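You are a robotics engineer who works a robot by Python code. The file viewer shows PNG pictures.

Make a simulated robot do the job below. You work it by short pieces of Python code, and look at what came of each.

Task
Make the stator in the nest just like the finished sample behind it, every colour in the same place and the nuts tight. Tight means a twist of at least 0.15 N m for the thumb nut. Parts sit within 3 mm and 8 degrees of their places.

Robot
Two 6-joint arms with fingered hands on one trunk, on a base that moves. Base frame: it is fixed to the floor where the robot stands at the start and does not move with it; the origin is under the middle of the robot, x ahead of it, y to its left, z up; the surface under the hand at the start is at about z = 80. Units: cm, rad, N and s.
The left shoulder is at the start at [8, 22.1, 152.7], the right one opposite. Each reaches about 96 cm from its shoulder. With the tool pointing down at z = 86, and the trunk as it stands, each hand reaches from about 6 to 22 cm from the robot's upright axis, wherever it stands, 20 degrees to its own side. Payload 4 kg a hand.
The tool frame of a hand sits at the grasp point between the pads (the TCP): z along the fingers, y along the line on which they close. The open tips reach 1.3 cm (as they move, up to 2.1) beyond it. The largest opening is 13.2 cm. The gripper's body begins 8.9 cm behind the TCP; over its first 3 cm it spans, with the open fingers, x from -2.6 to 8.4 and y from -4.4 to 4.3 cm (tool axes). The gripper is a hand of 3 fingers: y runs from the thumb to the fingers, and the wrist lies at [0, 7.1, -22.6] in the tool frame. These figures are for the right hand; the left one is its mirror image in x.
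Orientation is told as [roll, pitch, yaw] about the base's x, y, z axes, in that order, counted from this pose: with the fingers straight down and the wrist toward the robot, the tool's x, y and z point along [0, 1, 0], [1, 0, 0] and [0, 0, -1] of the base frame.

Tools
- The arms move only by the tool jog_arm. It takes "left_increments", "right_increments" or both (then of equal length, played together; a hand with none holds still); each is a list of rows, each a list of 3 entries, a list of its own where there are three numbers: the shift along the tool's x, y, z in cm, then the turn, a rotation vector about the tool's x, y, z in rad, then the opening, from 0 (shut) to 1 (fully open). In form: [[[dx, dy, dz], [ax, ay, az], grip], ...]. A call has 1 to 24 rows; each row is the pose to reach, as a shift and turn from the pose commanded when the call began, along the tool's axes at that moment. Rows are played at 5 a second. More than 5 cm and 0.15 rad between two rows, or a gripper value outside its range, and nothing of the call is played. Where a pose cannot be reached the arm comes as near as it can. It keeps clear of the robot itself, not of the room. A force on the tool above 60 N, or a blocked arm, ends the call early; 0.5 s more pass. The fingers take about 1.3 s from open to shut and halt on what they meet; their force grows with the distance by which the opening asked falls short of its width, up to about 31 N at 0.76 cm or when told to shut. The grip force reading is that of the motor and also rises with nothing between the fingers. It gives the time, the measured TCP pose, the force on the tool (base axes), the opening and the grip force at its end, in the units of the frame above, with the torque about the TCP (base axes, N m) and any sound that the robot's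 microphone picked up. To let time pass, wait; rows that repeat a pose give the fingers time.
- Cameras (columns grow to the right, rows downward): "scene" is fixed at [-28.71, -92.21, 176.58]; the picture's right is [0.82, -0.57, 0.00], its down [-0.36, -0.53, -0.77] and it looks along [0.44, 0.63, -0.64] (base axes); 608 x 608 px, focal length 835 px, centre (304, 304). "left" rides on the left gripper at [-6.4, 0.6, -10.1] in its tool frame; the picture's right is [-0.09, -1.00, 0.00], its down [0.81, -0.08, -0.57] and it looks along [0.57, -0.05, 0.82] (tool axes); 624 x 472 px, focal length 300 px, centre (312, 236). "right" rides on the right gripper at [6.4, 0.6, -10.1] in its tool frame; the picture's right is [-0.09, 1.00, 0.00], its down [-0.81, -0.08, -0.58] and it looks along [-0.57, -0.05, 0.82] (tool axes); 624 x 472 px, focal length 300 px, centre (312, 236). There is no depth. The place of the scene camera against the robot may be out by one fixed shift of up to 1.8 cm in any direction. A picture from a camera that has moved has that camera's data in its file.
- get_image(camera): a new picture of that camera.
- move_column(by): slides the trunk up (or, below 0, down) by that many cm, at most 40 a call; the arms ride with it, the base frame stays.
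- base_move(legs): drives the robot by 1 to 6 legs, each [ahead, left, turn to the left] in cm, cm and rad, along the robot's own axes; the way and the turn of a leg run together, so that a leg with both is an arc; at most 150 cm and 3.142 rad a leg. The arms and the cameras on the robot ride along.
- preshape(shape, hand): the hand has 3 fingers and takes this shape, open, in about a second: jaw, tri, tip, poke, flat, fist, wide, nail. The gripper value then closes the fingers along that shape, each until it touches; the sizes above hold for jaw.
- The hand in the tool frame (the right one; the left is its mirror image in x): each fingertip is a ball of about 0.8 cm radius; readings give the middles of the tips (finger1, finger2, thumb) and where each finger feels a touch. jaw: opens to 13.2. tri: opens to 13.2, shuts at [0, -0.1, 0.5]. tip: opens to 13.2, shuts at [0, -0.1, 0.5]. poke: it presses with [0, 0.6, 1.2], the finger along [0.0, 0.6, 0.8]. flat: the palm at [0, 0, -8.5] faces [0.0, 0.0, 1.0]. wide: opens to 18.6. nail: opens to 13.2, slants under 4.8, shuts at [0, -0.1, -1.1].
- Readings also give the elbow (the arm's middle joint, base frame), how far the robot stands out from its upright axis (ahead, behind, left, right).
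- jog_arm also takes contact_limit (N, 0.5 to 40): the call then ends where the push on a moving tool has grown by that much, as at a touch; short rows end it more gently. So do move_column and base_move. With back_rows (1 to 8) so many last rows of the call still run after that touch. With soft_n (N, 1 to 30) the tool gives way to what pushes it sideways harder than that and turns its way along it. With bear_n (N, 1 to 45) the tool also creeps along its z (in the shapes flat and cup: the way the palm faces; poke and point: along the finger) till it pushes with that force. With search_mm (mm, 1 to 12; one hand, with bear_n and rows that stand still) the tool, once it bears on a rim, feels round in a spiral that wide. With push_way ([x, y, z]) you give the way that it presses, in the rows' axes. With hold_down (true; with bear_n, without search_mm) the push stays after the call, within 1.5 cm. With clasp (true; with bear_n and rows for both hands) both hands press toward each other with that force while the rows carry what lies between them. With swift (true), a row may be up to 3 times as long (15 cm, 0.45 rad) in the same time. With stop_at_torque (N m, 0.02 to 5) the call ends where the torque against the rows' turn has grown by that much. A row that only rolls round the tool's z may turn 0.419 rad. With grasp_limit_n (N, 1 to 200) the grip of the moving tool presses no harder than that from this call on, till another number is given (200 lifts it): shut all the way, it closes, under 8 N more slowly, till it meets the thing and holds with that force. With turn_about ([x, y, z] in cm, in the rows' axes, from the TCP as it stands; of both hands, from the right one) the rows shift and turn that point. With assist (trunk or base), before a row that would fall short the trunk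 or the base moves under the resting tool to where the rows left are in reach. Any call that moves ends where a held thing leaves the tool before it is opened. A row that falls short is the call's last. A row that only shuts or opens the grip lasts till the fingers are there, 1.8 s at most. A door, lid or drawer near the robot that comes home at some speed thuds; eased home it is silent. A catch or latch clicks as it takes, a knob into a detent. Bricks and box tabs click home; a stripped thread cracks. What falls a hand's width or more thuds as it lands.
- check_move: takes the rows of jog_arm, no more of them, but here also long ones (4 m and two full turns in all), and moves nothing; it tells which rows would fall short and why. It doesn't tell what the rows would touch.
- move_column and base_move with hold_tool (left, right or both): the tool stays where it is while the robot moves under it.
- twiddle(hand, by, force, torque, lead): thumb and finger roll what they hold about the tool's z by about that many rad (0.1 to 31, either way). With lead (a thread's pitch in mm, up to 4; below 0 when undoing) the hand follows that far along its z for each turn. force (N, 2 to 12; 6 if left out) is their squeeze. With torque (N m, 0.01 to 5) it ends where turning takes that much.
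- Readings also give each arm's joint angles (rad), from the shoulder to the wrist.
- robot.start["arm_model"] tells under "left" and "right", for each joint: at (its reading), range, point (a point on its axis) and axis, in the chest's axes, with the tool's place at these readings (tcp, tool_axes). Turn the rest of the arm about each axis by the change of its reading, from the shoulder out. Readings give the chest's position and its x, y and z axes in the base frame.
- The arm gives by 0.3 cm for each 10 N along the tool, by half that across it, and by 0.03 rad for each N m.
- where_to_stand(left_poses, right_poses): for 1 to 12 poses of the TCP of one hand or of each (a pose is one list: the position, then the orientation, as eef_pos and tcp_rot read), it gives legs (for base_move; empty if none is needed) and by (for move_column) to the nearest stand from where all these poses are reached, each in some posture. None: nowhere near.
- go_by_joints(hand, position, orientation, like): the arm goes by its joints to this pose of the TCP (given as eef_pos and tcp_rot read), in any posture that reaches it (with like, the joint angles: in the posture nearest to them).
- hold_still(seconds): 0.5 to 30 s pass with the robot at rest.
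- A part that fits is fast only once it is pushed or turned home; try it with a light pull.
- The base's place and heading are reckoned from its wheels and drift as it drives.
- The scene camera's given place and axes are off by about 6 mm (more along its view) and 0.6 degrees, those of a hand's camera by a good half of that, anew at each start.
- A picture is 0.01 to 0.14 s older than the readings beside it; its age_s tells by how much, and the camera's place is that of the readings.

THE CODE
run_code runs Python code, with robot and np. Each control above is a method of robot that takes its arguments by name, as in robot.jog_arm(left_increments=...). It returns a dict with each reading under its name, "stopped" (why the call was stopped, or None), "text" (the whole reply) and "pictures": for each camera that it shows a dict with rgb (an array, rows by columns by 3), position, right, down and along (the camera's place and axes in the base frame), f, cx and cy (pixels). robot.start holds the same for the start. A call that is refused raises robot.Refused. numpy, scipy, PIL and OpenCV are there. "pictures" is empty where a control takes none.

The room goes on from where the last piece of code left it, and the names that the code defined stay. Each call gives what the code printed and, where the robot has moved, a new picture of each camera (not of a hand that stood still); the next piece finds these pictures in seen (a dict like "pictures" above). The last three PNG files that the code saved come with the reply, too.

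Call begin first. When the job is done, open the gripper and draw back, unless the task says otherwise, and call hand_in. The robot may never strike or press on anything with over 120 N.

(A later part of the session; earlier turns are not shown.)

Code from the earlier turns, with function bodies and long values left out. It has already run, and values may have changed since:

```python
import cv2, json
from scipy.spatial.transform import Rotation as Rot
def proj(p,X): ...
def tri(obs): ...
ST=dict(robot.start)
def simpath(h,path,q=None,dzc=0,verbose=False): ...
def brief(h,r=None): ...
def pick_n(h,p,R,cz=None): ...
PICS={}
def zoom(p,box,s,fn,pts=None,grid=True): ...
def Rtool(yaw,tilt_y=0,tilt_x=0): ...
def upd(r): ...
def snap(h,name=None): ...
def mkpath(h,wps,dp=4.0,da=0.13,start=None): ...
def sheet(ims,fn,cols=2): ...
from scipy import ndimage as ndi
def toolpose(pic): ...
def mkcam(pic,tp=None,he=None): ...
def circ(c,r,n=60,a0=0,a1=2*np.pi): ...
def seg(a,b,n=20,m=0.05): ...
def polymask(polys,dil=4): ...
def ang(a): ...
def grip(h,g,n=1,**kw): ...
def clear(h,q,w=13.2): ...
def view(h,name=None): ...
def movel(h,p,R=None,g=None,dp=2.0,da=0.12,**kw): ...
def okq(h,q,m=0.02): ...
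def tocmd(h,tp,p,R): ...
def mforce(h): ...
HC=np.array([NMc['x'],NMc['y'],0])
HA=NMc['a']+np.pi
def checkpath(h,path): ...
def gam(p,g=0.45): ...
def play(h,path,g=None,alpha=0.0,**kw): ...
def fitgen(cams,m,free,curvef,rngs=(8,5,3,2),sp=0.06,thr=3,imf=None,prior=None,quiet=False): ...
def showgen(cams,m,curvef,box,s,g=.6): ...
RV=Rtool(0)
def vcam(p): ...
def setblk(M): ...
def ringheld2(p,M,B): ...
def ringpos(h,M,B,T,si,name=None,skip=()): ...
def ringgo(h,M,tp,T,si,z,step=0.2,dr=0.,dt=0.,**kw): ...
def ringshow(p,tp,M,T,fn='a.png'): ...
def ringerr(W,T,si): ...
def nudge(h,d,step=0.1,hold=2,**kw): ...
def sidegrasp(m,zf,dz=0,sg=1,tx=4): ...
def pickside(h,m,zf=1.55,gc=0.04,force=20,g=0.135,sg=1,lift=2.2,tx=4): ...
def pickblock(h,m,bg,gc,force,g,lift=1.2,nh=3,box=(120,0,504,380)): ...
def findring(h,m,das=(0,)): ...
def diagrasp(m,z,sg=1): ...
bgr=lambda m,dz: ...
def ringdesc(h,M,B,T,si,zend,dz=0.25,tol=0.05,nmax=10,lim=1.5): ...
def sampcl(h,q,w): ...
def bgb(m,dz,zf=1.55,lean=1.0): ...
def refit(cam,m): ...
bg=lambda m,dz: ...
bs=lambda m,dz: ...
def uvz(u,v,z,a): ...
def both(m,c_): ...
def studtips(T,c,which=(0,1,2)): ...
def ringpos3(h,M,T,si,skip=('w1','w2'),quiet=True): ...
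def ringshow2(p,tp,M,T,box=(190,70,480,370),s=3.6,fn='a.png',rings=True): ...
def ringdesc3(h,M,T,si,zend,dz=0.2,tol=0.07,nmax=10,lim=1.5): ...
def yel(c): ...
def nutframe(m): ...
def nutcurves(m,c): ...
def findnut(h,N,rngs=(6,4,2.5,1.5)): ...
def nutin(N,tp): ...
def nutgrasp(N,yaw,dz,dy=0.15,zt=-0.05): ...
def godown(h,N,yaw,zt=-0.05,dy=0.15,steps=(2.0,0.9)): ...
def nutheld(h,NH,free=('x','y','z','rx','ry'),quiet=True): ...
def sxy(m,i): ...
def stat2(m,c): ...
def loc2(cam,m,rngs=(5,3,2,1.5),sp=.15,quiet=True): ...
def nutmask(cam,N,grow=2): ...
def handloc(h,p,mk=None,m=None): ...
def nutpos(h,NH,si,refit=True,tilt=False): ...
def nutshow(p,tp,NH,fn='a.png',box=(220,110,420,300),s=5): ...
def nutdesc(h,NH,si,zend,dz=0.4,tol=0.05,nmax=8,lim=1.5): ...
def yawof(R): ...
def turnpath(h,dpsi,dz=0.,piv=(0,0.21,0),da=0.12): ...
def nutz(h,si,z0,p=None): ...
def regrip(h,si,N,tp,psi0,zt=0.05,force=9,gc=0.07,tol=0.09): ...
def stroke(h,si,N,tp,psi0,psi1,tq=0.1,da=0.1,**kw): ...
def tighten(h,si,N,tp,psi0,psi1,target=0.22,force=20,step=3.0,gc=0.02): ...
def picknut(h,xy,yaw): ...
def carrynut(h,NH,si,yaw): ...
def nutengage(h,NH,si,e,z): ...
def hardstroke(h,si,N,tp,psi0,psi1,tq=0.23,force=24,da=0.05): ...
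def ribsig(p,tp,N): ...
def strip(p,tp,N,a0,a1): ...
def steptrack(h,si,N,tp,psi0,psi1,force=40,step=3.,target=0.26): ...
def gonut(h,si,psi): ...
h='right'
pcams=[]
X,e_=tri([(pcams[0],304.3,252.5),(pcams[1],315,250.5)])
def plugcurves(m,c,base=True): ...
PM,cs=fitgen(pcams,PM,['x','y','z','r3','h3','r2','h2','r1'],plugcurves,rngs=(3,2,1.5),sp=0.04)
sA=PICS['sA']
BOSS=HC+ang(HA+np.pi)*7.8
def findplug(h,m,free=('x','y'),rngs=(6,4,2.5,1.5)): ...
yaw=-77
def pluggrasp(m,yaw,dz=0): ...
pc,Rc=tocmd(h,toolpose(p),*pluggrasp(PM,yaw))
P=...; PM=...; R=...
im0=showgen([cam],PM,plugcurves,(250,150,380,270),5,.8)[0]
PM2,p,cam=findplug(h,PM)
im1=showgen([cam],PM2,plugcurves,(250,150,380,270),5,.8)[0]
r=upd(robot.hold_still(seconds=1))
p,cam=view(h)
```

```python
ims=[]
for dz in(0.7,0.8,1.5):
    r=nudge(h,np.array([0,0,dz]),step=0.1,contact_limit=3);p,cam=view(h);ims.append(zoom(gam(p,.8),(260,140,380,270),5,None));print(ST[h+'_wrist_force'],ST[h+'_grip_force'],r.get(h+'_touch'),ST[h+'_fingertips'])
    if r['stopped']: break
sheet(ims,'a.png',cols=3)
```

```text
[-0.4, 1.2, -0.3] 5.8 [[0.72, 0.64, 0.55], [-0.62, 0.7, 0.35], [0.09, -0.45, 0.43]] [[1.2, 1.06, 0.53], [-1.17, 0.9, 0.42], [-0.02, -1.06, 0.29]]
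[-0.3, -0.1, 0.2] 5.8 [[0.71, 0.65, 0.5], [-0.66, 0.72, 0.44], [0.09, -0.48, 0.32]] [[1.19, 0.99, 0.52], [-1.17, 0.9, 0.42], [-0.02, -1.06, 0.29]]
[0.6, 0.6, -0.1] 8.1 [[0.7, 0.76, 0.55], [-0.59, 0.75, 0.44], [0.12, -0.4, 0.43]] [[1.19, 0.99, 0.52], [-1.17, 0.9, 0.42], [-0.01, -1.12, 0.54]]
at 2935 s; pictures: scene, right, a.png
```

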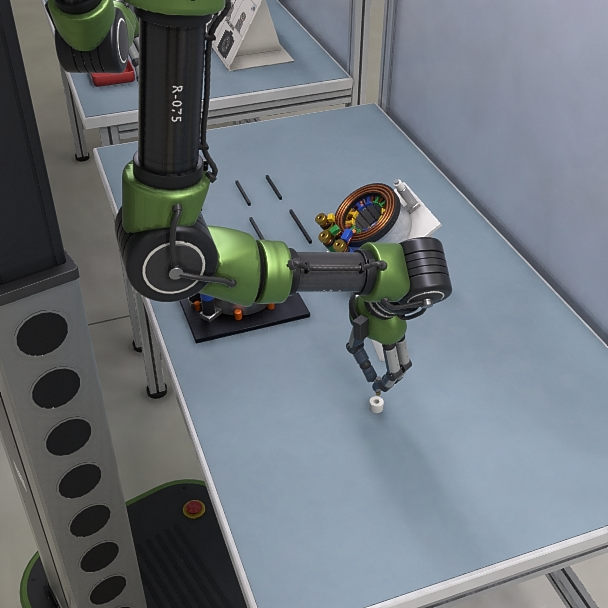

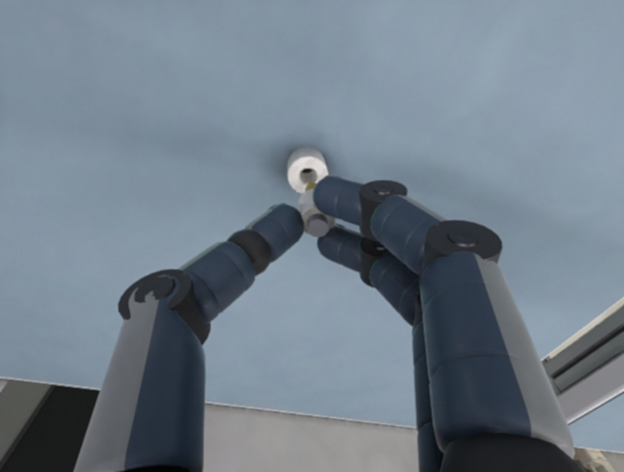

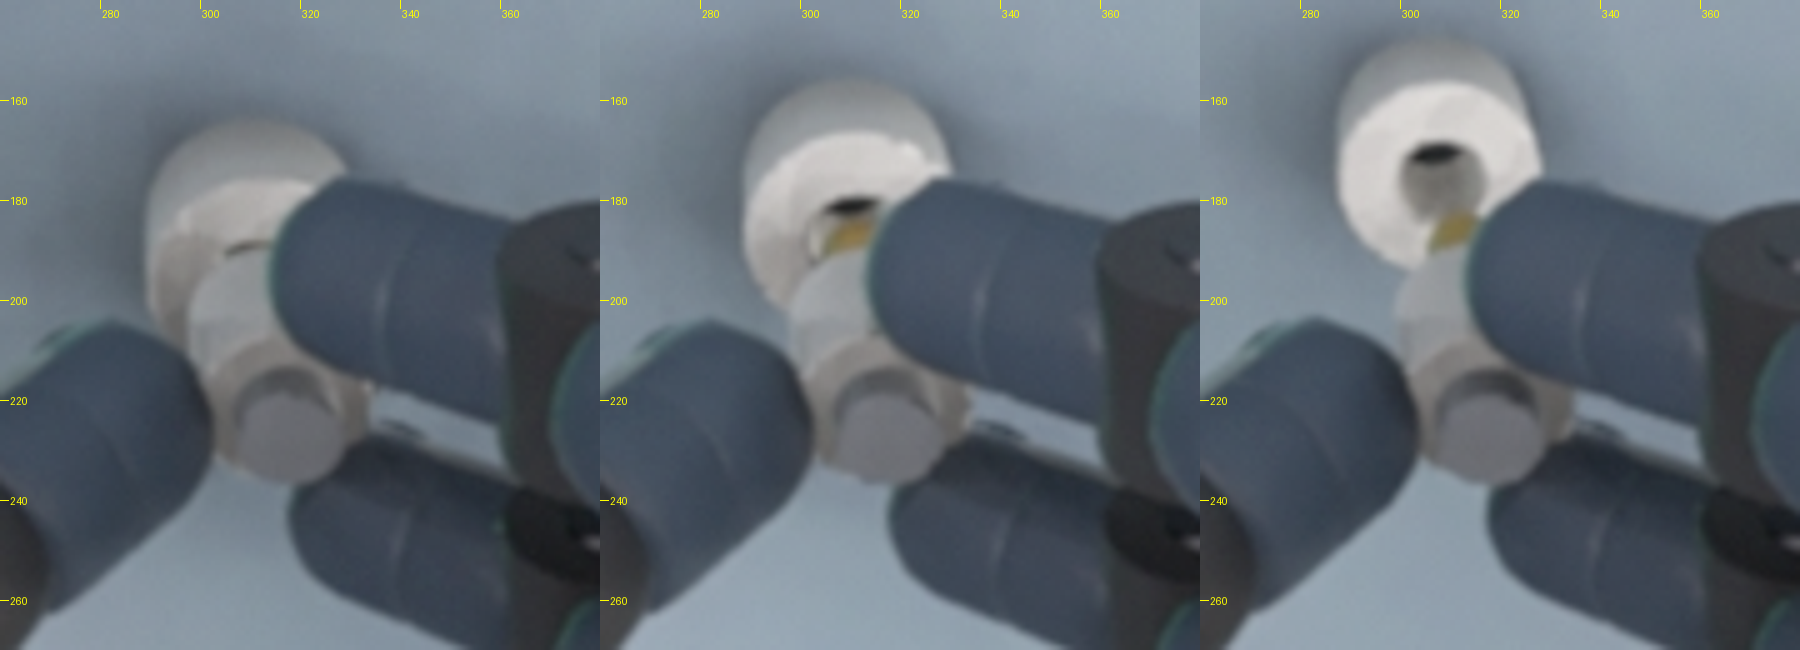

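```python
def plugheldcurves(m,c):
    cv=plugcurves(m,c,base=False);P,R=nutframe(m);o=R.T@(c['position']-P)
    def add(k,X,T,vis): cv[k]=(X@R.T+P,T@R.T,None,vis)
    def C_(r,z,n):
        X,T=circ((0,0,z),r,n);N=np.c_[T[:,1],-T[:,0],T[:,2]];d=o-X;d/=np.linalg.norm(d,axis=1)[:,None];return X,T,(d*N).sum(1)
    X,T,f=C_(m['r2'],-m['h2'],32);add('bodyb',X,T,f>0.02)
    u=o*[1,1,0];u/=np.linalg.norm(u);n=np.array([-u[1],u[0],0])
    for sg in(1,-1):
        X,T=seg(sg*n*m['r2']+[0,0,-m['h2']],sg*n*m['r2']+[0,0,-.5],5);add('side%+d'%sg,X,T,np.ones(5,bool))
    X,T,f=C_(m['rp'],-m['h2']-m['hp'],16);add('pin',X,T,f>-0.05)
    return cv
def plugheld(h,m,free=('x','y','z','rx','ry'),pr=None,quiet=True,rngs=(4,2.5,1.5)):
    p,cam=view(h);vc=vcam(p);vc['mask']=ndi.binary_erosion(p['mask']>0,iterations=2).astype(p['mask'].dtype)*p['mask'].max()
    m2,cs=fitgen([vc],m,list(free),plugheldcurves,rngs=rngs,sp=1e-3,prior=pr or dict(x=.1,y=.05,z=.2,rx=.05,ry=.08),quiet=quiet)
    P,R=nutframe(m2);print('t',ST['t'],'top %.2f %.2f %.2f tilt %.1f %.1f'%(m2['x'],m2['y'],m2['z'],np.degrees(m2['rx']),np.degrees(m2['ry'])),'pin end',(P+R@[0,0,-m2['h2']-m2['hp']]).round(2),'w',ST[h+'_grip_width'],'gf',ST[h+'_grip_force'])
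    return m2,vc,p
PH=dict(PM,x=.33,y=0.0,z=-.3,rx=0.,ry=.05,rp=.3,hp=1.2,h2=1.62)
PH,vc,p=plugheld(h,PH,free=('x','y','z','rx','ry','hp','rp'),pr=dict(x=.15,y=.05,z=.3,rx=.06,ry=.1,hp=.15,rp=.05),quiet=False,rngs=(5,3,2,1.5))
im=showgen([vc],PH,plugheldcurves,(280,165,350,245),10,.8)[0]
sc=snap('scene');sheet([im,zoom(gam(sc,.8),(352,365,402,420),14,None)],'a.png')
```

```text
{'cap': (9, 0.24), 'capb': (4, 0.08), 'top': (2, 0.91), 'bodyb': (6, 0.07), 'side+1': (2, 1.09), 'pin': (5, 0.04)}
{'x': (0.306, 0.012), 'y': (0.004, 0.045), 'z': (-0.39, 0.076), 'rx': (0.031, 0.012), 'ry': (0.049, 0.009), 'hp': (1.308, 0.092), 'rp': (0.355, 0.032)}
t 2935.1 top 0.31 0.00 -0.39 tilt 1.8 2.8 pin end [ 0.16  0.09 -3.31] w 0.68 gf 8.1
at 2935 s; pictures: a.png
```

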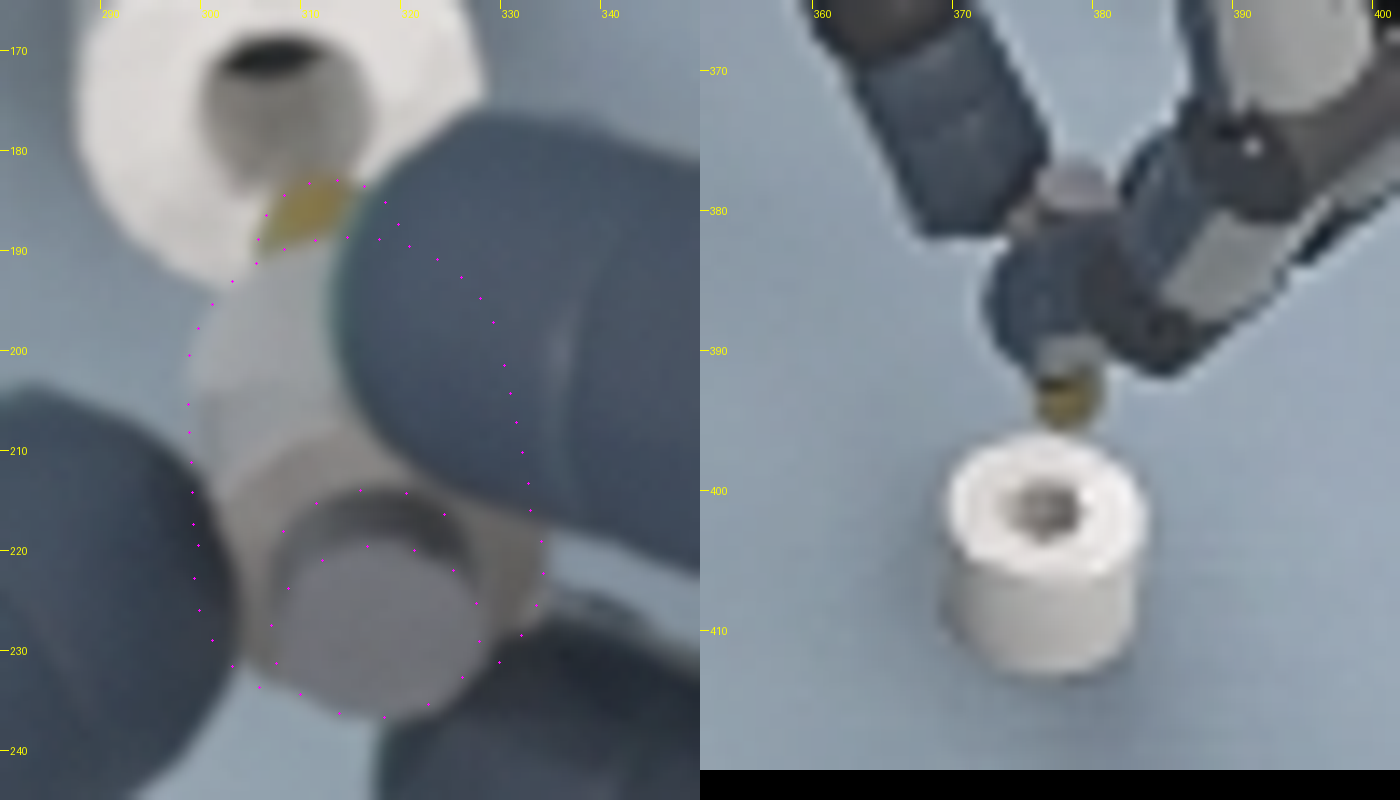

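```python
HM=dict(x=PM['x'],y=PM['y'],z=PM['z']-PM['h2'],R=1.12,rh=.46,zb=80.05)
def holdercurves(m,c):
    cv={};P=np.array([m['x'],m['y'],m['z']]);o=c['position']
    X,T=circ(P,m['R'],32);cv['t']=(X,T,None,np.ones(32,bool))
    X,T=circ(P,m['rh'],16);cv['h']=(X,T,None,np.ones(16,bool))
    X,T=circ([m['x'],m['y'],m['zb']],m['R'],28);N=np.c_[T[:,1],-T[:,0],T[:,2]];d=o-X;d/=np.linalg.norm(d,axis=1)[:,None];cv['b']=(X,T,None,(d*N).sum(1)>.15)
    return cv
def plugmask(vc,m,grow=2):
    P,R=nutframe(m);X=np.r_[circ((0,0,m['h3']),m['r3'],12)[0],circ((0,0,0),m['r2'],20)[0],circ((0,0,-m['h2']),m['r2'],20)[0],circ((0,0,-m['h2']-m['hp']),m['rp'],12)[0]]@R.T+P
    return polymask([cv2.convexHull(proj(vc,X).astype(np.float32))[:,0]],grow)
def pinworld(m,tp):
    P,R=nutframe(m);T=tp[1]@RV;return tp[0]+T@(P+R@[0,0,-m['h2']-m['hp']]),T@R[:,2]
def overholder(PH,HM):
    PH,vc,p=plugheld(h,PH,pr=dict(x=.1,y=.01,z=.2,rx=.01,ry=.08));tp=toolpose(p);c=mkcam(p,tp);c['mask']=np.maximum(p['mask'],plugmask(vc,PH))
    HM,_=fitgen([c],HM,['x','y'],holdercurves,rngs=(5,3,2,1.5),sp=1e-3,quiet=True);E,ax=pinworld(PH,tp);e=E-[HM['x'],HM['y'],HM['z']]
    print('   pin end rel. hole',e.round(2),'tilt',np.degrees(ax[:2]).round(1),'F',ST[h+'_wrist_force']);return PH,HM,e,p
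for it in range(7):
    PH,HM,e,p=overholder(PH,HM)
    if e[2]<-0.7: break
    dz=0.8 if e[2]>1.0 else (0.45 if (np.hypot(*e[:2])<0.08 or e[2]<0) else max(e[2]-0.15,0))
    r=nudge(h,-0.7*e*[1,1,0]+[0,0,-dz],step=0.12,contact_limit=2,hold=1)
    if r['stopped']: PH,HM,e,p=overholder(PH,HM);break
zoom(gam(p,.8),(260,140,380,270),6,'a.png')
```

```text
t 2935.1 top 0.30 0.00 -0.39 tilt 1.8 2.8 pin end [ 0.16  0.09 -3.31] w 0.68 gf 8.1
   pin end rel. hole [ 0.11 -0.11  1.85] tilt [-2.3  0.5] F [0.6, 0.6, -0.1]
t 2937.0 top 0.32 0.00 -0.40 tilt 2.0 3.3 pin end [ 0.15  0.1  -3.33] w 0.68 gf 7.3
   pin end rel. hole [0.13 0.08 0.98] tilt [-2.4 -0. ] F [-0.8, -0.4, 0.0]
t 2938.8 top 0.31 0.00 -0.40 tilt 2.0 2.5 pin end [ 0.18  0.11 -3.32] w 0.68 gf 8.4
   pin end rel. hole [-0.1 -0.1  0.2] tilt [-2.6  0.7] F [-0.2, -0.5, -0.3]
t 2939.3 top 0.31 0.00 -0.40 tilt 2.0 3.1 pin end [ 0.16  0.11 -3.32] w 0.68 gf 8.5
   pin end rel. hole [-0.04  0.    0.19] tilt [-2.5  0.2] F [0.7, 0.4, 0.1]
t 2940.7 top 0.31 0.00 -0.39 tilt 1.8 2.7 pin end [ 0.17  0.09 -3.31] w 0.68 gf 7.9
   pin end rel. hole [ 0.06 -0.02 -0.3 ] tilt [-2.4  0.6] F [0.0, 0.4, -0.9]
t 2942.5 top 0.35 0.00 -0.38 tilt 2.1 5.3 pin end [ 0.08  0.11 -3.29] w 0.71 gf 7.7
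   pin end rel. hole [-0.08  0.06 -0.73] tilt [-2.1 -2. ] F [0.7, -0.3, -0.1]
at 2943 s; pictures: scene, right, a.png
```

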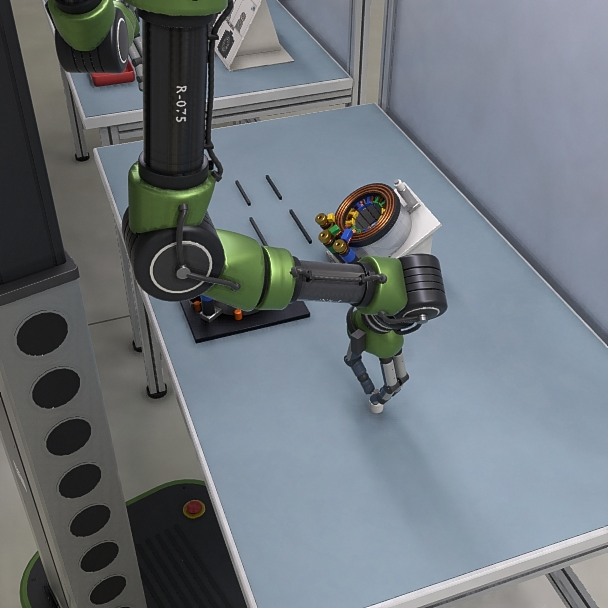

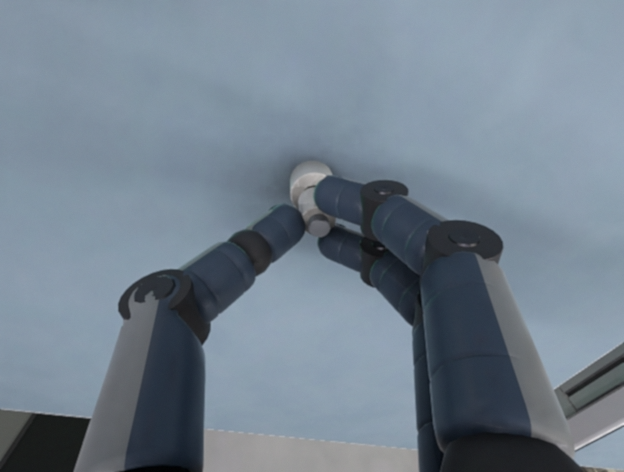

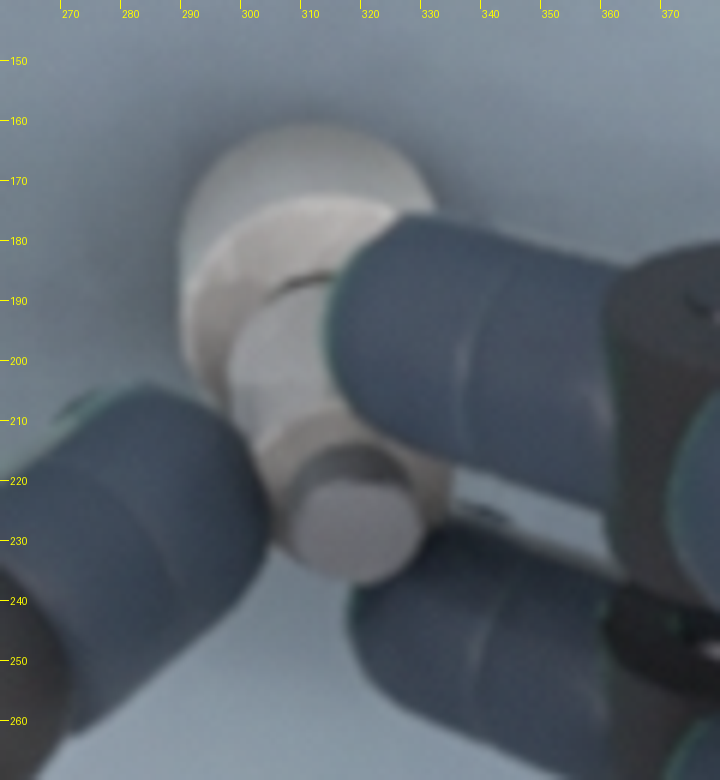

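```python
r=nudge(h,np.array([0.03,-0.03,-0.5]),step=0.08,contact_limit=2,hold=1);PH,HM,e,p=overholder(PH,HM)
r=grip(h,0.125,n=2)
PM,p,cam=findplug(h,PM,free=('x','y'));PMz,_=fitgen([cam],PM,['x','y','z'],plugcurves,rngs=(3,2,1.5),sp=1e-3,quiet=True);print(PM['x'],PM['y'],PMz['z'])
def pluggrasp(m,yaw,dz=0,zt=-0.33):
    R=Rtool(yaw,0,-2);return np.array([m['x'],m['y'],m['z']])-R@[0,0.34,zt]+[0,0,dz],R
pc,Rc=tocmd(h,toolpose(p),*pluggrasp(PM,yaw));r=movel(h,pc,Rc,dp=0.15,da=0.02,contact_limit=2)
for it in range(7):
    PM,p,cam=findplug(h,PM);tp=toolpose(p);P,R=pluggrasp(PM,yaw);d=P-tp[0];print('  plug in tool',nutin(PM,tp).round(2),r.get(h+'_touch'))
    if abs(d@tp[1][:,0])<0.04 and abs(d@tp[1][:,1])<0.06 and abs(d[2])<0.07: break
    r=nudge(h,d*.65,step=0.15,contact_limit=2)
    if r['stopped']: break
im0=showgen([cam],PM,plugcurves,(250,150,380,270),5,.8)[0]
r=grip(h,0.02,grasp_limit_n=9,n=3);print('w',ST[h+'_grip_width'],'gf',ST[h+'_grip_force'],r.get(h+'_touch'),ST[h+'_fingertips'],ST[h+'_wrist_force'])
p,cam=view(h);sheet([im0,showgen([cam],PM,plugcurves,(250,150,380,270),5,.8)[0]],'a.png')
```

```text
>> ["stopped in row 8 (right hand): the force on the tool changed by as much as was asked; the commanded pose now lies on the row's line, as far along as the tool got"]
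  stop/dev: stopped in row 8 (right hand): the force on the tool changed by as much as was asked; the commanded pose now lies on the row's line, as far along as the tool got [-0.173  0.13   0.057  0.147 -0.122  0.19 ]
t 2944.6 top 0.36 0.01 -0.39 tilt 2.4 5.2 pin end [ 0.1   0.13 -3.3 ] w 0.73 gf 7.9
   pin end rel. hole [-0.03  0.07 -1.15] tilt [-2.4 -1.9] F [1.1, -0.2, 1.0]
32.32638483637703 -24.175701672379954 83.30045125210307
  plug in tool [ 0.08  0.39 -0.41] None
  plug in tool [ 0.05  0.4  -0.4 ] None
  plug in tool [-0.09  0.3  -0.24] None
  plug in tool [-0.01  0.29 -0.32] None
w 0.83 gf 9.5 [[0.65, 0.84, 0.93], [-0.66, 0.91, 0.93], [0.09, -0.42, 0.45]] [[1.26, 1.24, 0.48], [-1.1, 1.04, 0.54], [-0.06, -1.11, 0.31]] [0.5, -2.4, 1.3]
at 2952 s; pictures: scene, right, a.png
```

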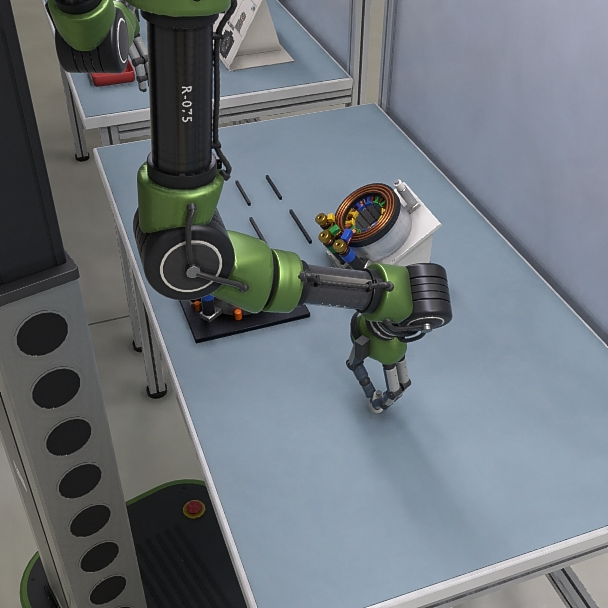

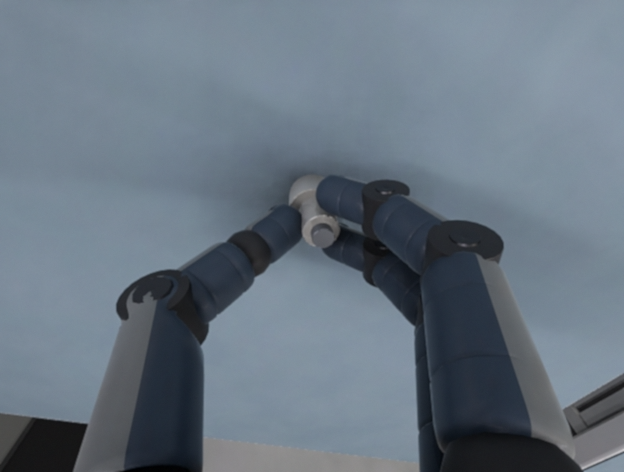

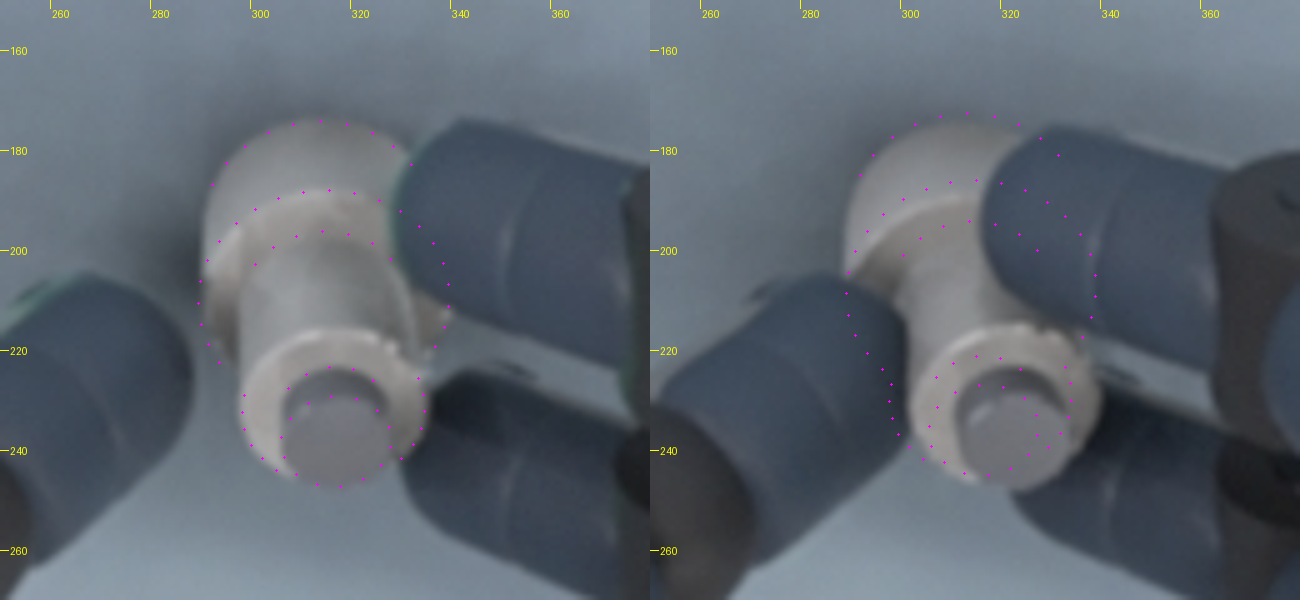

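```python
r=grip(h,0.125,n=2)
def pluggrasp(m,yaw,dz=0,zt=-0.15):
    R=Rtool(yaw,0,-2);return np.array([m['x'],m['y'],m['z']])-R@[0,0.36,zt]+[0,0,dz],R
for it in range(8):
    PM,p,cam=findplug(h,PM);tp=toolpose(p);P,R=pluggrasp(PM,yaw);d=P-tp[0];print('  plug in tool',nutin(PM,tp).round(2),r.get(h+'_touch'))
    if abs(d@tp[1][:,0])<0.04 and abs(d@tp[1][:,1])<0.06 and abs(d[2])<0.05: break
    r=nudge(h,d*.65,step=0.15,contact_limit=2)
    if r['stopped']: break
im0=showgen([cam],PM,plugcurves,(250,150,380,270),5,.8)[0]
r=grip(h,0.02,grasp_limit_n=9,n=3);print('w',ST[h+'_grip_width'],'gf',ST[h+'_grip_force'],r.get(h+'_touch'),ST[h+'_fingertips'],ST[h+'_wrist_force'])
PH.update(x=.36,y=0,z=.15,rx=0.,ry=.035,hp=1.2)
def capfit(h,m):
    p,cam=view(h);vc=vcam(p);vc['mask']=None
    m2,_=fitgen([vc],m,['x','z'],lambda m,c:{k:v for k,v in plugcurves(m,c,False).items() if k in('cap','capb')},rngs=(5,3,2,1.5),sp=1e-3,quiet=True);return m2,vc
PH,vc=capfit(h,PH);print(PH['x'],PH['z']);ims=[im0,showgen([vc],PH,plugheldcurves,(250,150,380,270),5,.8)[0]]
for dz in(0.4,0.5,0.6):
    r=nudge(h,np.array([0,0,dz]),step=0.07,contact_limit=4);PH,vc=capfit(h,PH);print('top %.2f %.2f'%(PH['x'],PH['z']),ST[h+'_wrist_force'],ST[h+'_grip_force'],r.get(h+'_touch'),ST[h+'_fingertips'])
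    if r['stopped']: break
ims.append(showgen([vc],PH,plugheldcurves,(250,150,380,270),5,.8)[0]);sheet(ims,'a.png',cols=3)
```

```text
plug in tool [-0.02  0.33 -0.28] None
  plug in tool [ 0.03  0.39 -0.22] None
  plug in tool [ 0.06  0.31 -0.18] None
  plug in tool [ 0.    0.3  -0.13] None
  plug in tool [-0.14  0.34 -0.16] None
  plug in tool [-0.03  0.34 -0.2 ] None
w 0.87 gf 5.9 [[0.57, 0.63, 0.45], [-0.64, 0.75, 0.43], [-0.09, -0.39, 0.21]] [[1.23, 1.1, 0.48], [-1.13, 1.1, 0.51], [0.08, -1.1, 0.28]] [0.0, -1.1, 0.2]
0.35938082592607595 0.3845291189930982
top 0.36 0.38 [0.1, -1.3, -0.6] 6.2 [[0.62, 0.72, 0.56], [-0.6, 0.77, 0.36], [0.08, -0.35, 0.32]] [[1.23, 1.1, 0.48], [-1.13, 1.1, 0.51], [0.08, -1.1, 0.28]]
top 0.28 0.39 [0.4, -0.7, -1.1] 6.7 [[0.52, 0.67, 0.49], [-0.63, 0.8, 0.46], [-0.02, -0.48, 0.3]] [[1.22, 1.05, 0.48], [-1.13, 1.1, 0.51], [0.08, -1.1, 0.28]]
top 0.31 0.35 [-0.1, -0.2, -1.3] 6.7 [[0.63, 0.73, 0.47], [-0.55, 0.67, 0.36], [0.02, -0.27, 0.42]] [[1.22, 1.05, 0.48], [-1.18, 1.12, 0.43], [0.08, -1.1, 0.28]]
at 2965 s; pictures: scene, right, a.png
```

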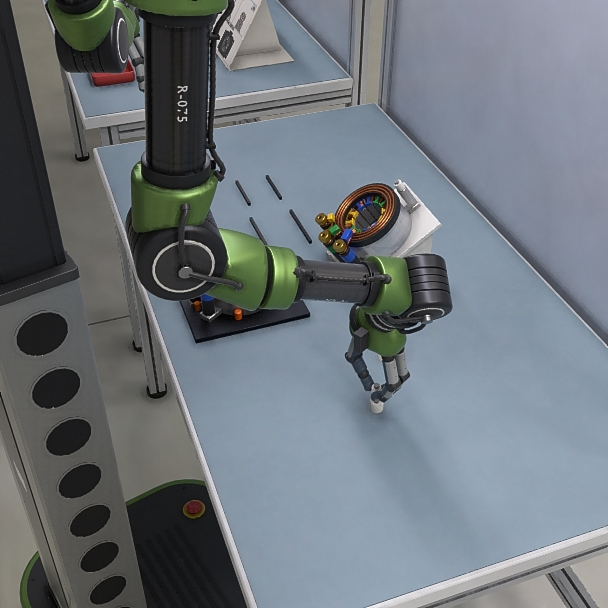

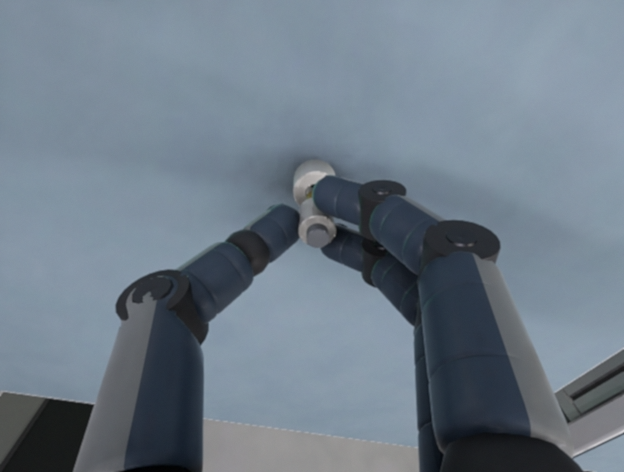

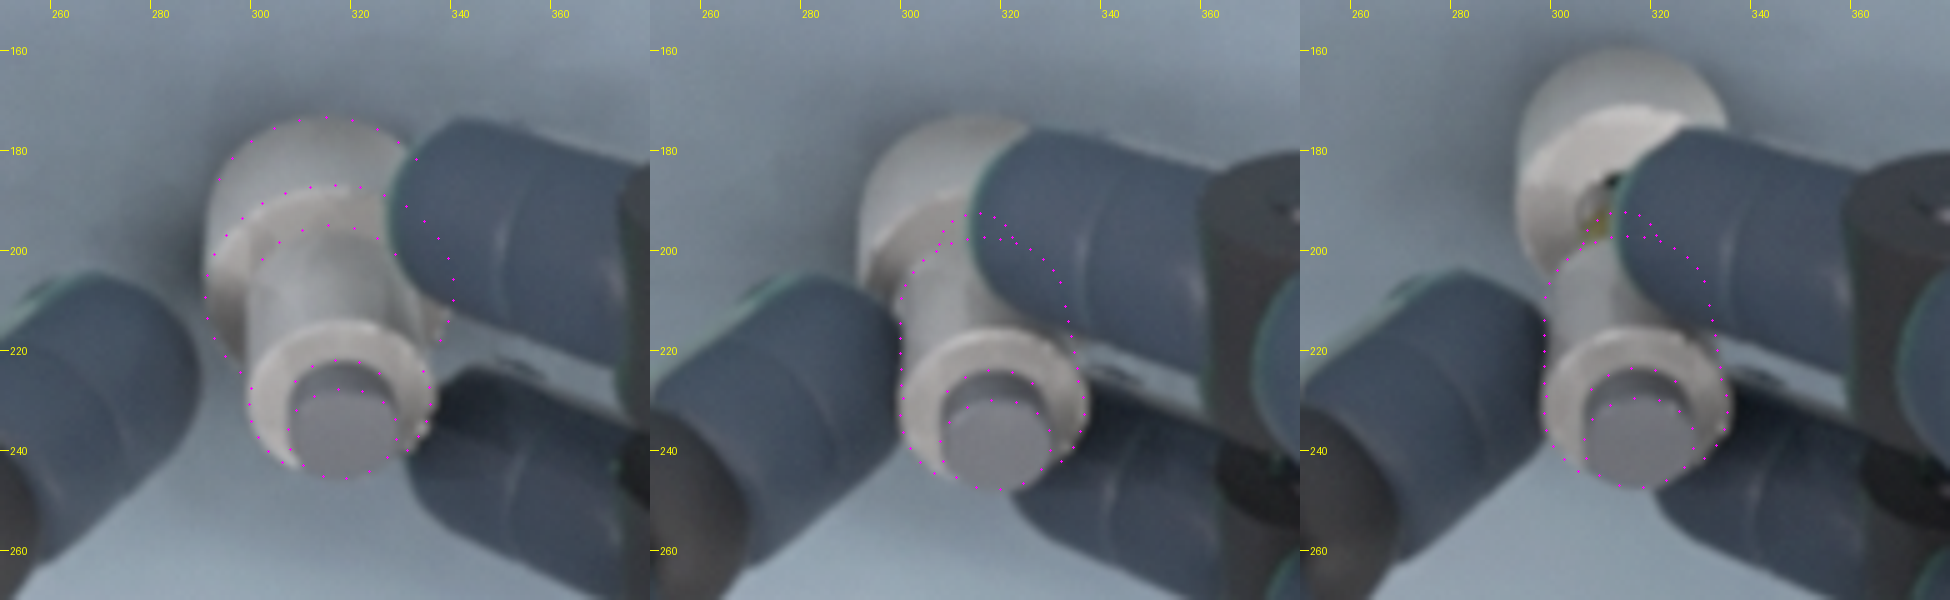

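```python
r=nudge(h,np.array([0,0,0.6]),step=0.08,contact_limit=4);r=nudge(h,np.array([0,0,1.2]),step=0.2)
PH.update(y=-0.05,z=0.27)
for i in range(3):
    PH,vc,p=plugheld(h,PH,pr=dict(x=.1,y=.03,z=.1,rx=.04,ry=.08));r=upd(robot.hold_still(seconds=2));print('   ',mforce(h),r.get(h+'_touch'),ST[h+'_fingertips'])
PH,vc,p=plugheld(h,PH,pr=dict(x=.1,y=.03,z=.1,rx=.04,ry=.08),quiet=False)
im=showgen([vc],PH,plugheldcurves,(280,160,350,255),9,.8)[0]
sc=snap('scene');sheet([im,zoom(gam(sc,.8),(352,365,402,420),14,None)],'a.png')
```

```text
t 2968.6 top 0.29 -0.05 0.27 tilt -0.0 2.8 pin end [ 0.15 -0.05 -2.54] w 0.76 gf 6.1
    [-0.04 -0.16 -0.25] [[0.58, 0.71, 0.57], [-0.62, 0.78, 0.41], [-0.07, -0.36, 0.34]] [[1.22, 1.05, 0.48], [-1.18, 1.12, 0.43], [0.08, -1.1, 0.28]]
t 2970.6 top 0.29 -0.04 0.28 tilt 0.0 3.0 pin end [ 0.15 -0.04 -2.54] w 0.76 gf 5.7
    [-0.05 -0.16 -0.2 ] [[0.53, 0.72, 0.5], [-0.57, 0.67, 0.36], [0.01, -0.41, 0.43]] [[1.22, 1.05, 0.48], [-1.18, 1.12, 0.43], [0.08, -1.1, 0.28]]
t 2972.6 top 0.29 -0.04 0.28 tilt 0.0 2.8 pin end [ 0.15 -0.04 -2.54] w 0.76 gf 6.0
    [ 0.2  -0.11 -0.19] [[0.54, 0.62, 0.56], [-0.53, 0.72, 0.43], [0.04, -0.44, 0.41]] [[1.22, 1.05, 0.48], [-1.18, 1.12, 0.43], [0.08, -1.1, 0.28]]
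{'cap': (9, 0.4), 'capb': (5, 0.08), 'top': (3, 0.56), 'bodyb': (4, 0.14), 'side-1': (1, 0.2), 'pin': (4, 0.51)}
{'x': (0.295, 0.011), 'y': (-0.04, 0.026), 'z': (0.281, 0.042), 'rx': (0.0, 0.012), 'ry': (0.052, 0.009)}
t 2974.6 top 0.29 -0.04 0.28 tilt 0.0 3.0 pin end [ 0.15 -0.04 -2.53] w 0.76 gf 5.9
at 2975 s; pictures: scene, right, a.png
```

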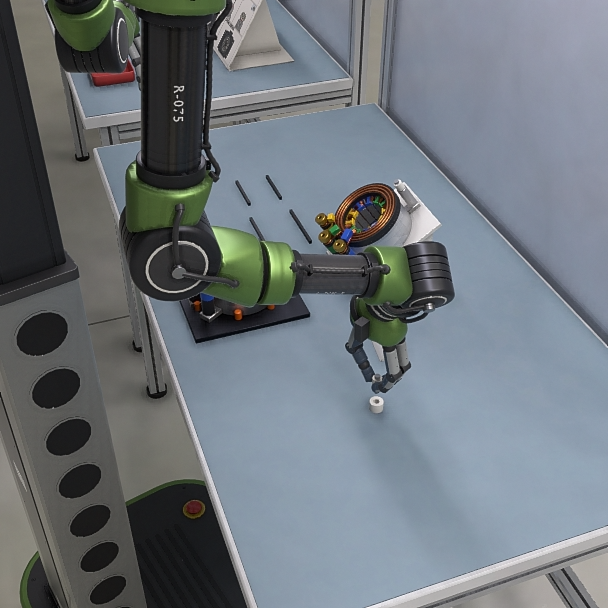

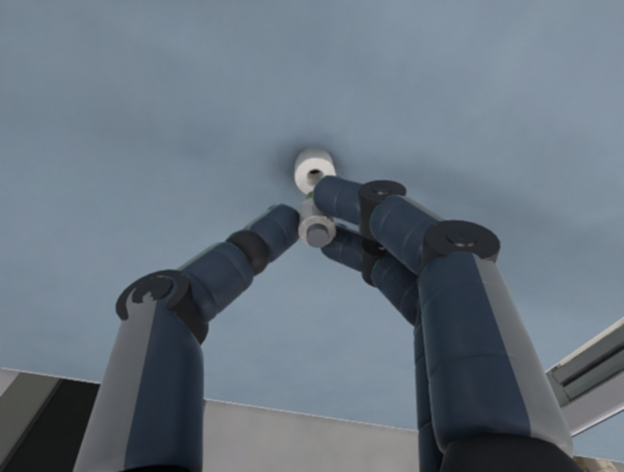

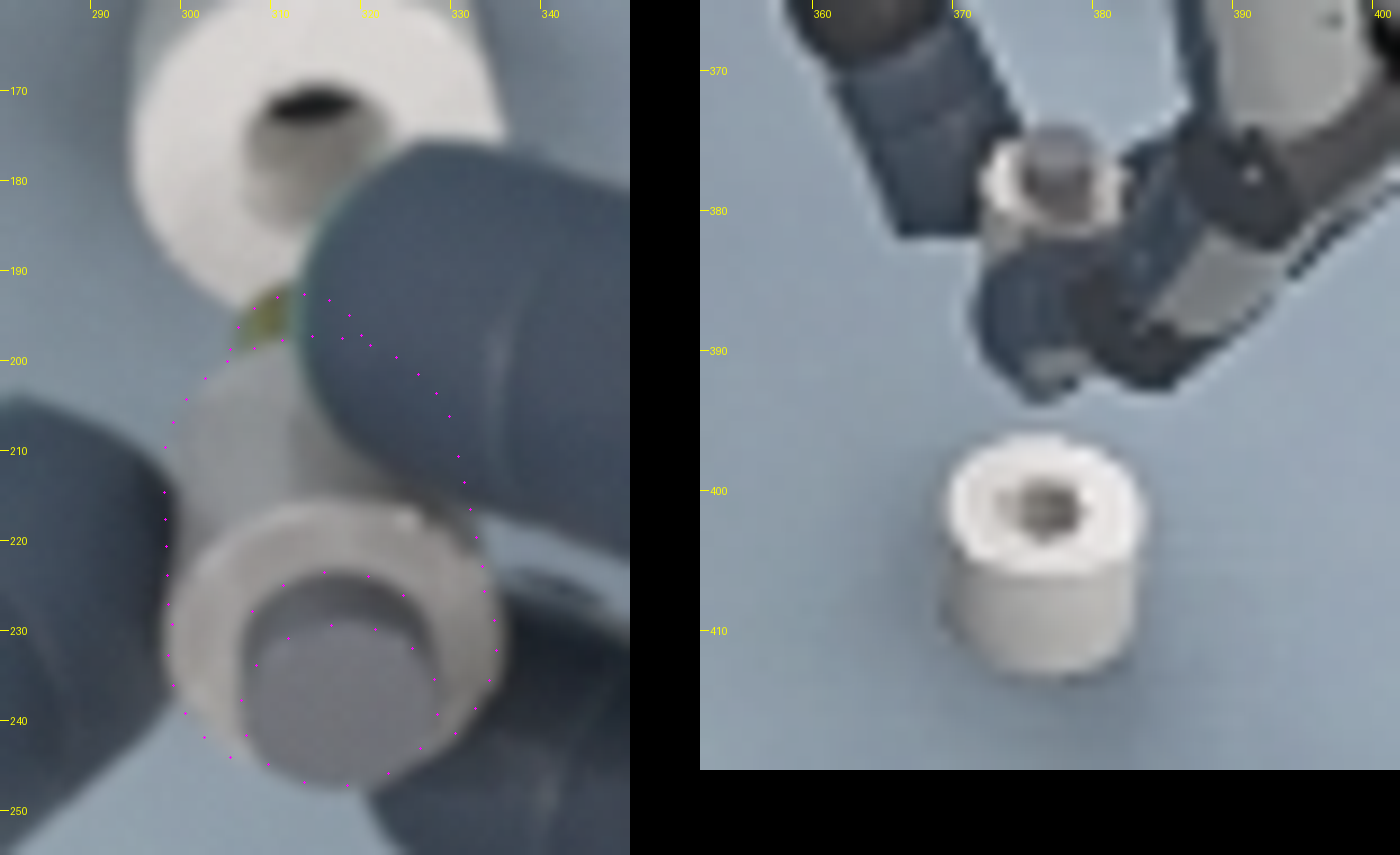

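```python
def toolforplug(m,E,yaw):
    P,R=nutframe(m);T0=Rtool(yaw)@RV;ax=R[:,2];rv=np.cross(ax,[0,0,1]);Q=Rot.from_rotvec(rv/np.linalg.norm(rv)*np.arcsin(np.linalg.norm(rv))).as_matrix()
    T=T0@Q;return np.array(E,float)-T@(P+R@[0,0,-m['h2']-m['hp']]),T@RV
PH0=dict(PH)
w1=toolforplug(PH,[32.5,-22,85.5],-77);w2=toolforplug(PH,[34,-6,86.0],-77);w3=toolforplug(PH,[34.5,-2,89.3],-78);w4=toolforplug(PH,BOSS+[0,0,89.3],-78)
path=mkpath(h,[w1,w2],1.0,0.05);assert simpath(h,path)[0] and checkpath(h,path).startswith('every');r=play(h,path+[path[-1]],alpha=0.2)
PH,vc,p=plugheld(h,PH,pr=dict(x=.1,y=.01,z=.1,rx=.01,ry=.05));assert abs(PH['z']-PH0['z'])<0.12
path=mkpath(h,[w3,w4],1.0,0.05);assert simpath(h,path)[0] and checkpath(h,path).startswith('every');r=play(h,path+[path[-1]]*2,alpha=0.2);brief(h)
BM=dict(x=BOSS[0],y=BOSS[1],z=86.62,R=.86,rh=.45)
def bosscurves(m,c):
    cv={};P=np.array([m['x'],m['y'],m['z']])
    X,T=circ(P,m['R'],32);cv['t']=(X,T,None,np.ones(32,bool))
    X,T=circ(P,m['rh'],16);cv['h']=(X,T,None,np.ones(16,bool))
    return cv
p,cam=view(h,'boss0');showgen([cam],BM,bosscurves,(260,130,380,260),7,.7)[0].save('a.png')
```

```text
t 2979.2 top 0.30 -0.04 0.27 tilt -0.0 2.7 pin end [ 0.17 -0.04 -2.54] w 0.76 gf 6.7
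right t 2983.2 pos [36.24, 9.48, 92.02] rpy [  0.   -3.2 -78. ] F [0.3, -0.2, 0.3] M [0.02, 0.0, 0.02] w 0.76 gf 5.9 stop None
at 2983 s; pictures: scene, right, a.png
```

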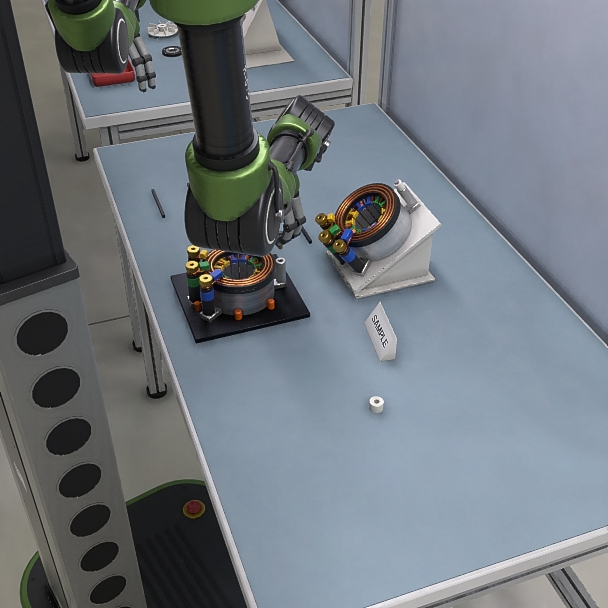

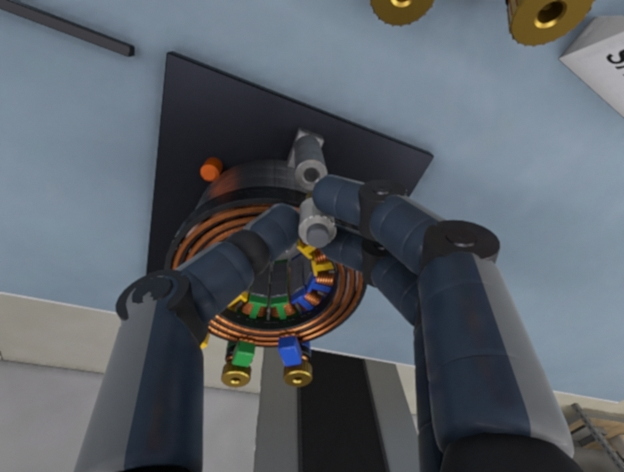

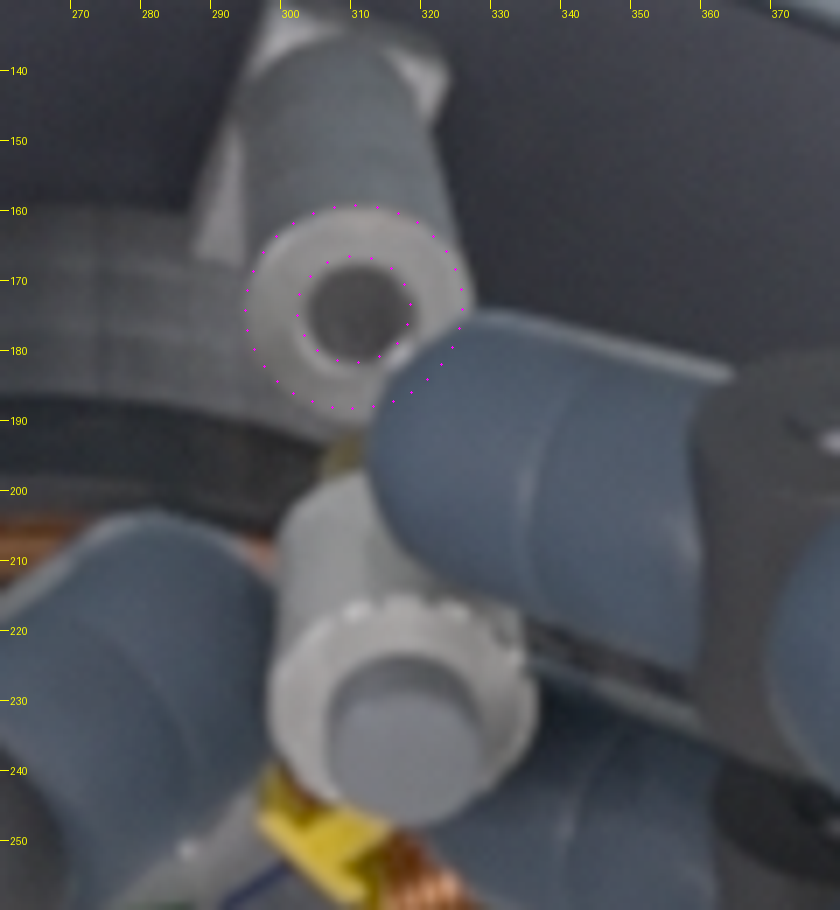

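```python
c=mkcam(p);c['mask']=np.maximum(p['mask'],plugmask(vcam(p),PH))
BM,_=fitgen([c],BM,['x','y','R','rh'],bosscurves,rngs=(3,2,1.5),sp=1e-3)
def overboss(PH,BM):
    p,cam=view(h);vc=vcam(p);vc['mask']=None
    m2,_=fitgen([vc],PH,['x','z'],lambda m,c:{k:v for k,v in plugcurves(m,c,False).items() if k in('cap','capb')},rngs=(3,2,1.5),sp=1e-3,quiet=True)
    tp=toolpose(p);c=mkcam(p,tp);c['mask']=np.maximum(p['mask'],plugmask(vc,PH))
    B2,_=fitgen([c],BM,['x','y'],bosscurves,rngs=(4,2.5,1.5),sp=1e-3,prior=dict(x=.1,y=.1),quiet=True);E,ax=pinworld(PH,tp);e=E-[B2['x'],B2['y'],B2['z']]
    print('t',ST['t'],'cap %.2f %.2f'%(m2['x'],m2['z']),'pin rel. hole',e.round(2),'boss shift %.2f %.2f'%(B2['x']-BM['x'],B2['y']-BM['y']),'tilt',np.degrees(ax[:2]).round(1),'F',ST[h+'_wrist_force']);return e,p,c,B2
for it in range(8):
    e,p,c,B2=overboss(PH,BM)
    if e[2]<0.25 and np.hypot(*e[:2])<0.06: break
    r=nudge(h,-0.6*e*[1,1,0]+[0,0,-np.clip(e[2]-0.17,-0.1,0.9)],step=0.15,contact_limit=2,hold=1)
    if r['stopped']: e,p,c,B2=overboss(PH,BM);break
showgen([c],B2,bosscurves,(260,140,380,260),7,.7)[0].save('a.png')
```

```text
{'t': (24, 0.23), 'h': (15, 0.07)}
{'x': (36.413, 0.009), 'y': (9.241, 0.009), 'R': (0.895, 0.009), 'rh': (0.421, 0.009)}
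t 2983.2 cap 0.29 0.27 pin rel. hole [-0.03  0.06  2.82] boss shift 0.00 -0.00 tilt [-0.   0.5] F [0.3, -0.2, 0.3]
t 2985.0 cap 0.29 0.26 pin rel. hole [0.1  0.04 1.84] boss shift -0.08 0.00 tilt [0.  0.4] F [0.0, -0.4, -0.4]
t 2986.8 cap 0.29 0.26 pin rel. hole [0.03 0.07 0.95] boss shift -0.06 -0.05 tilt [0.  0.3] F [-0.2, 0.0, -0.3]
t 2988.5 cap 0.28 0.26 pin rel. hole [0.03 0.05 0.1 ] boss shift -0.06 -0.05 tilt [-0.1  0.4] F [0.1, -0.5, 1.0]
t 2989.1 cap 0.29 0.26 pin rel. hole [-0.07 -0.01  0.22] boss shift -0.04 -0.06 tilt [-0.1  0.3] F [-0.3, 0.5, 0.3]
t 2989.9 cap 0.30 0.27 pin rel. hole [-0.03 -0.    0.23] boss shift -0.03 -0.05 tilt [-0.   0.4] F [-0.3, -0.3, -1.1]
at 2990 s; pictures: scene, right, a.png
```

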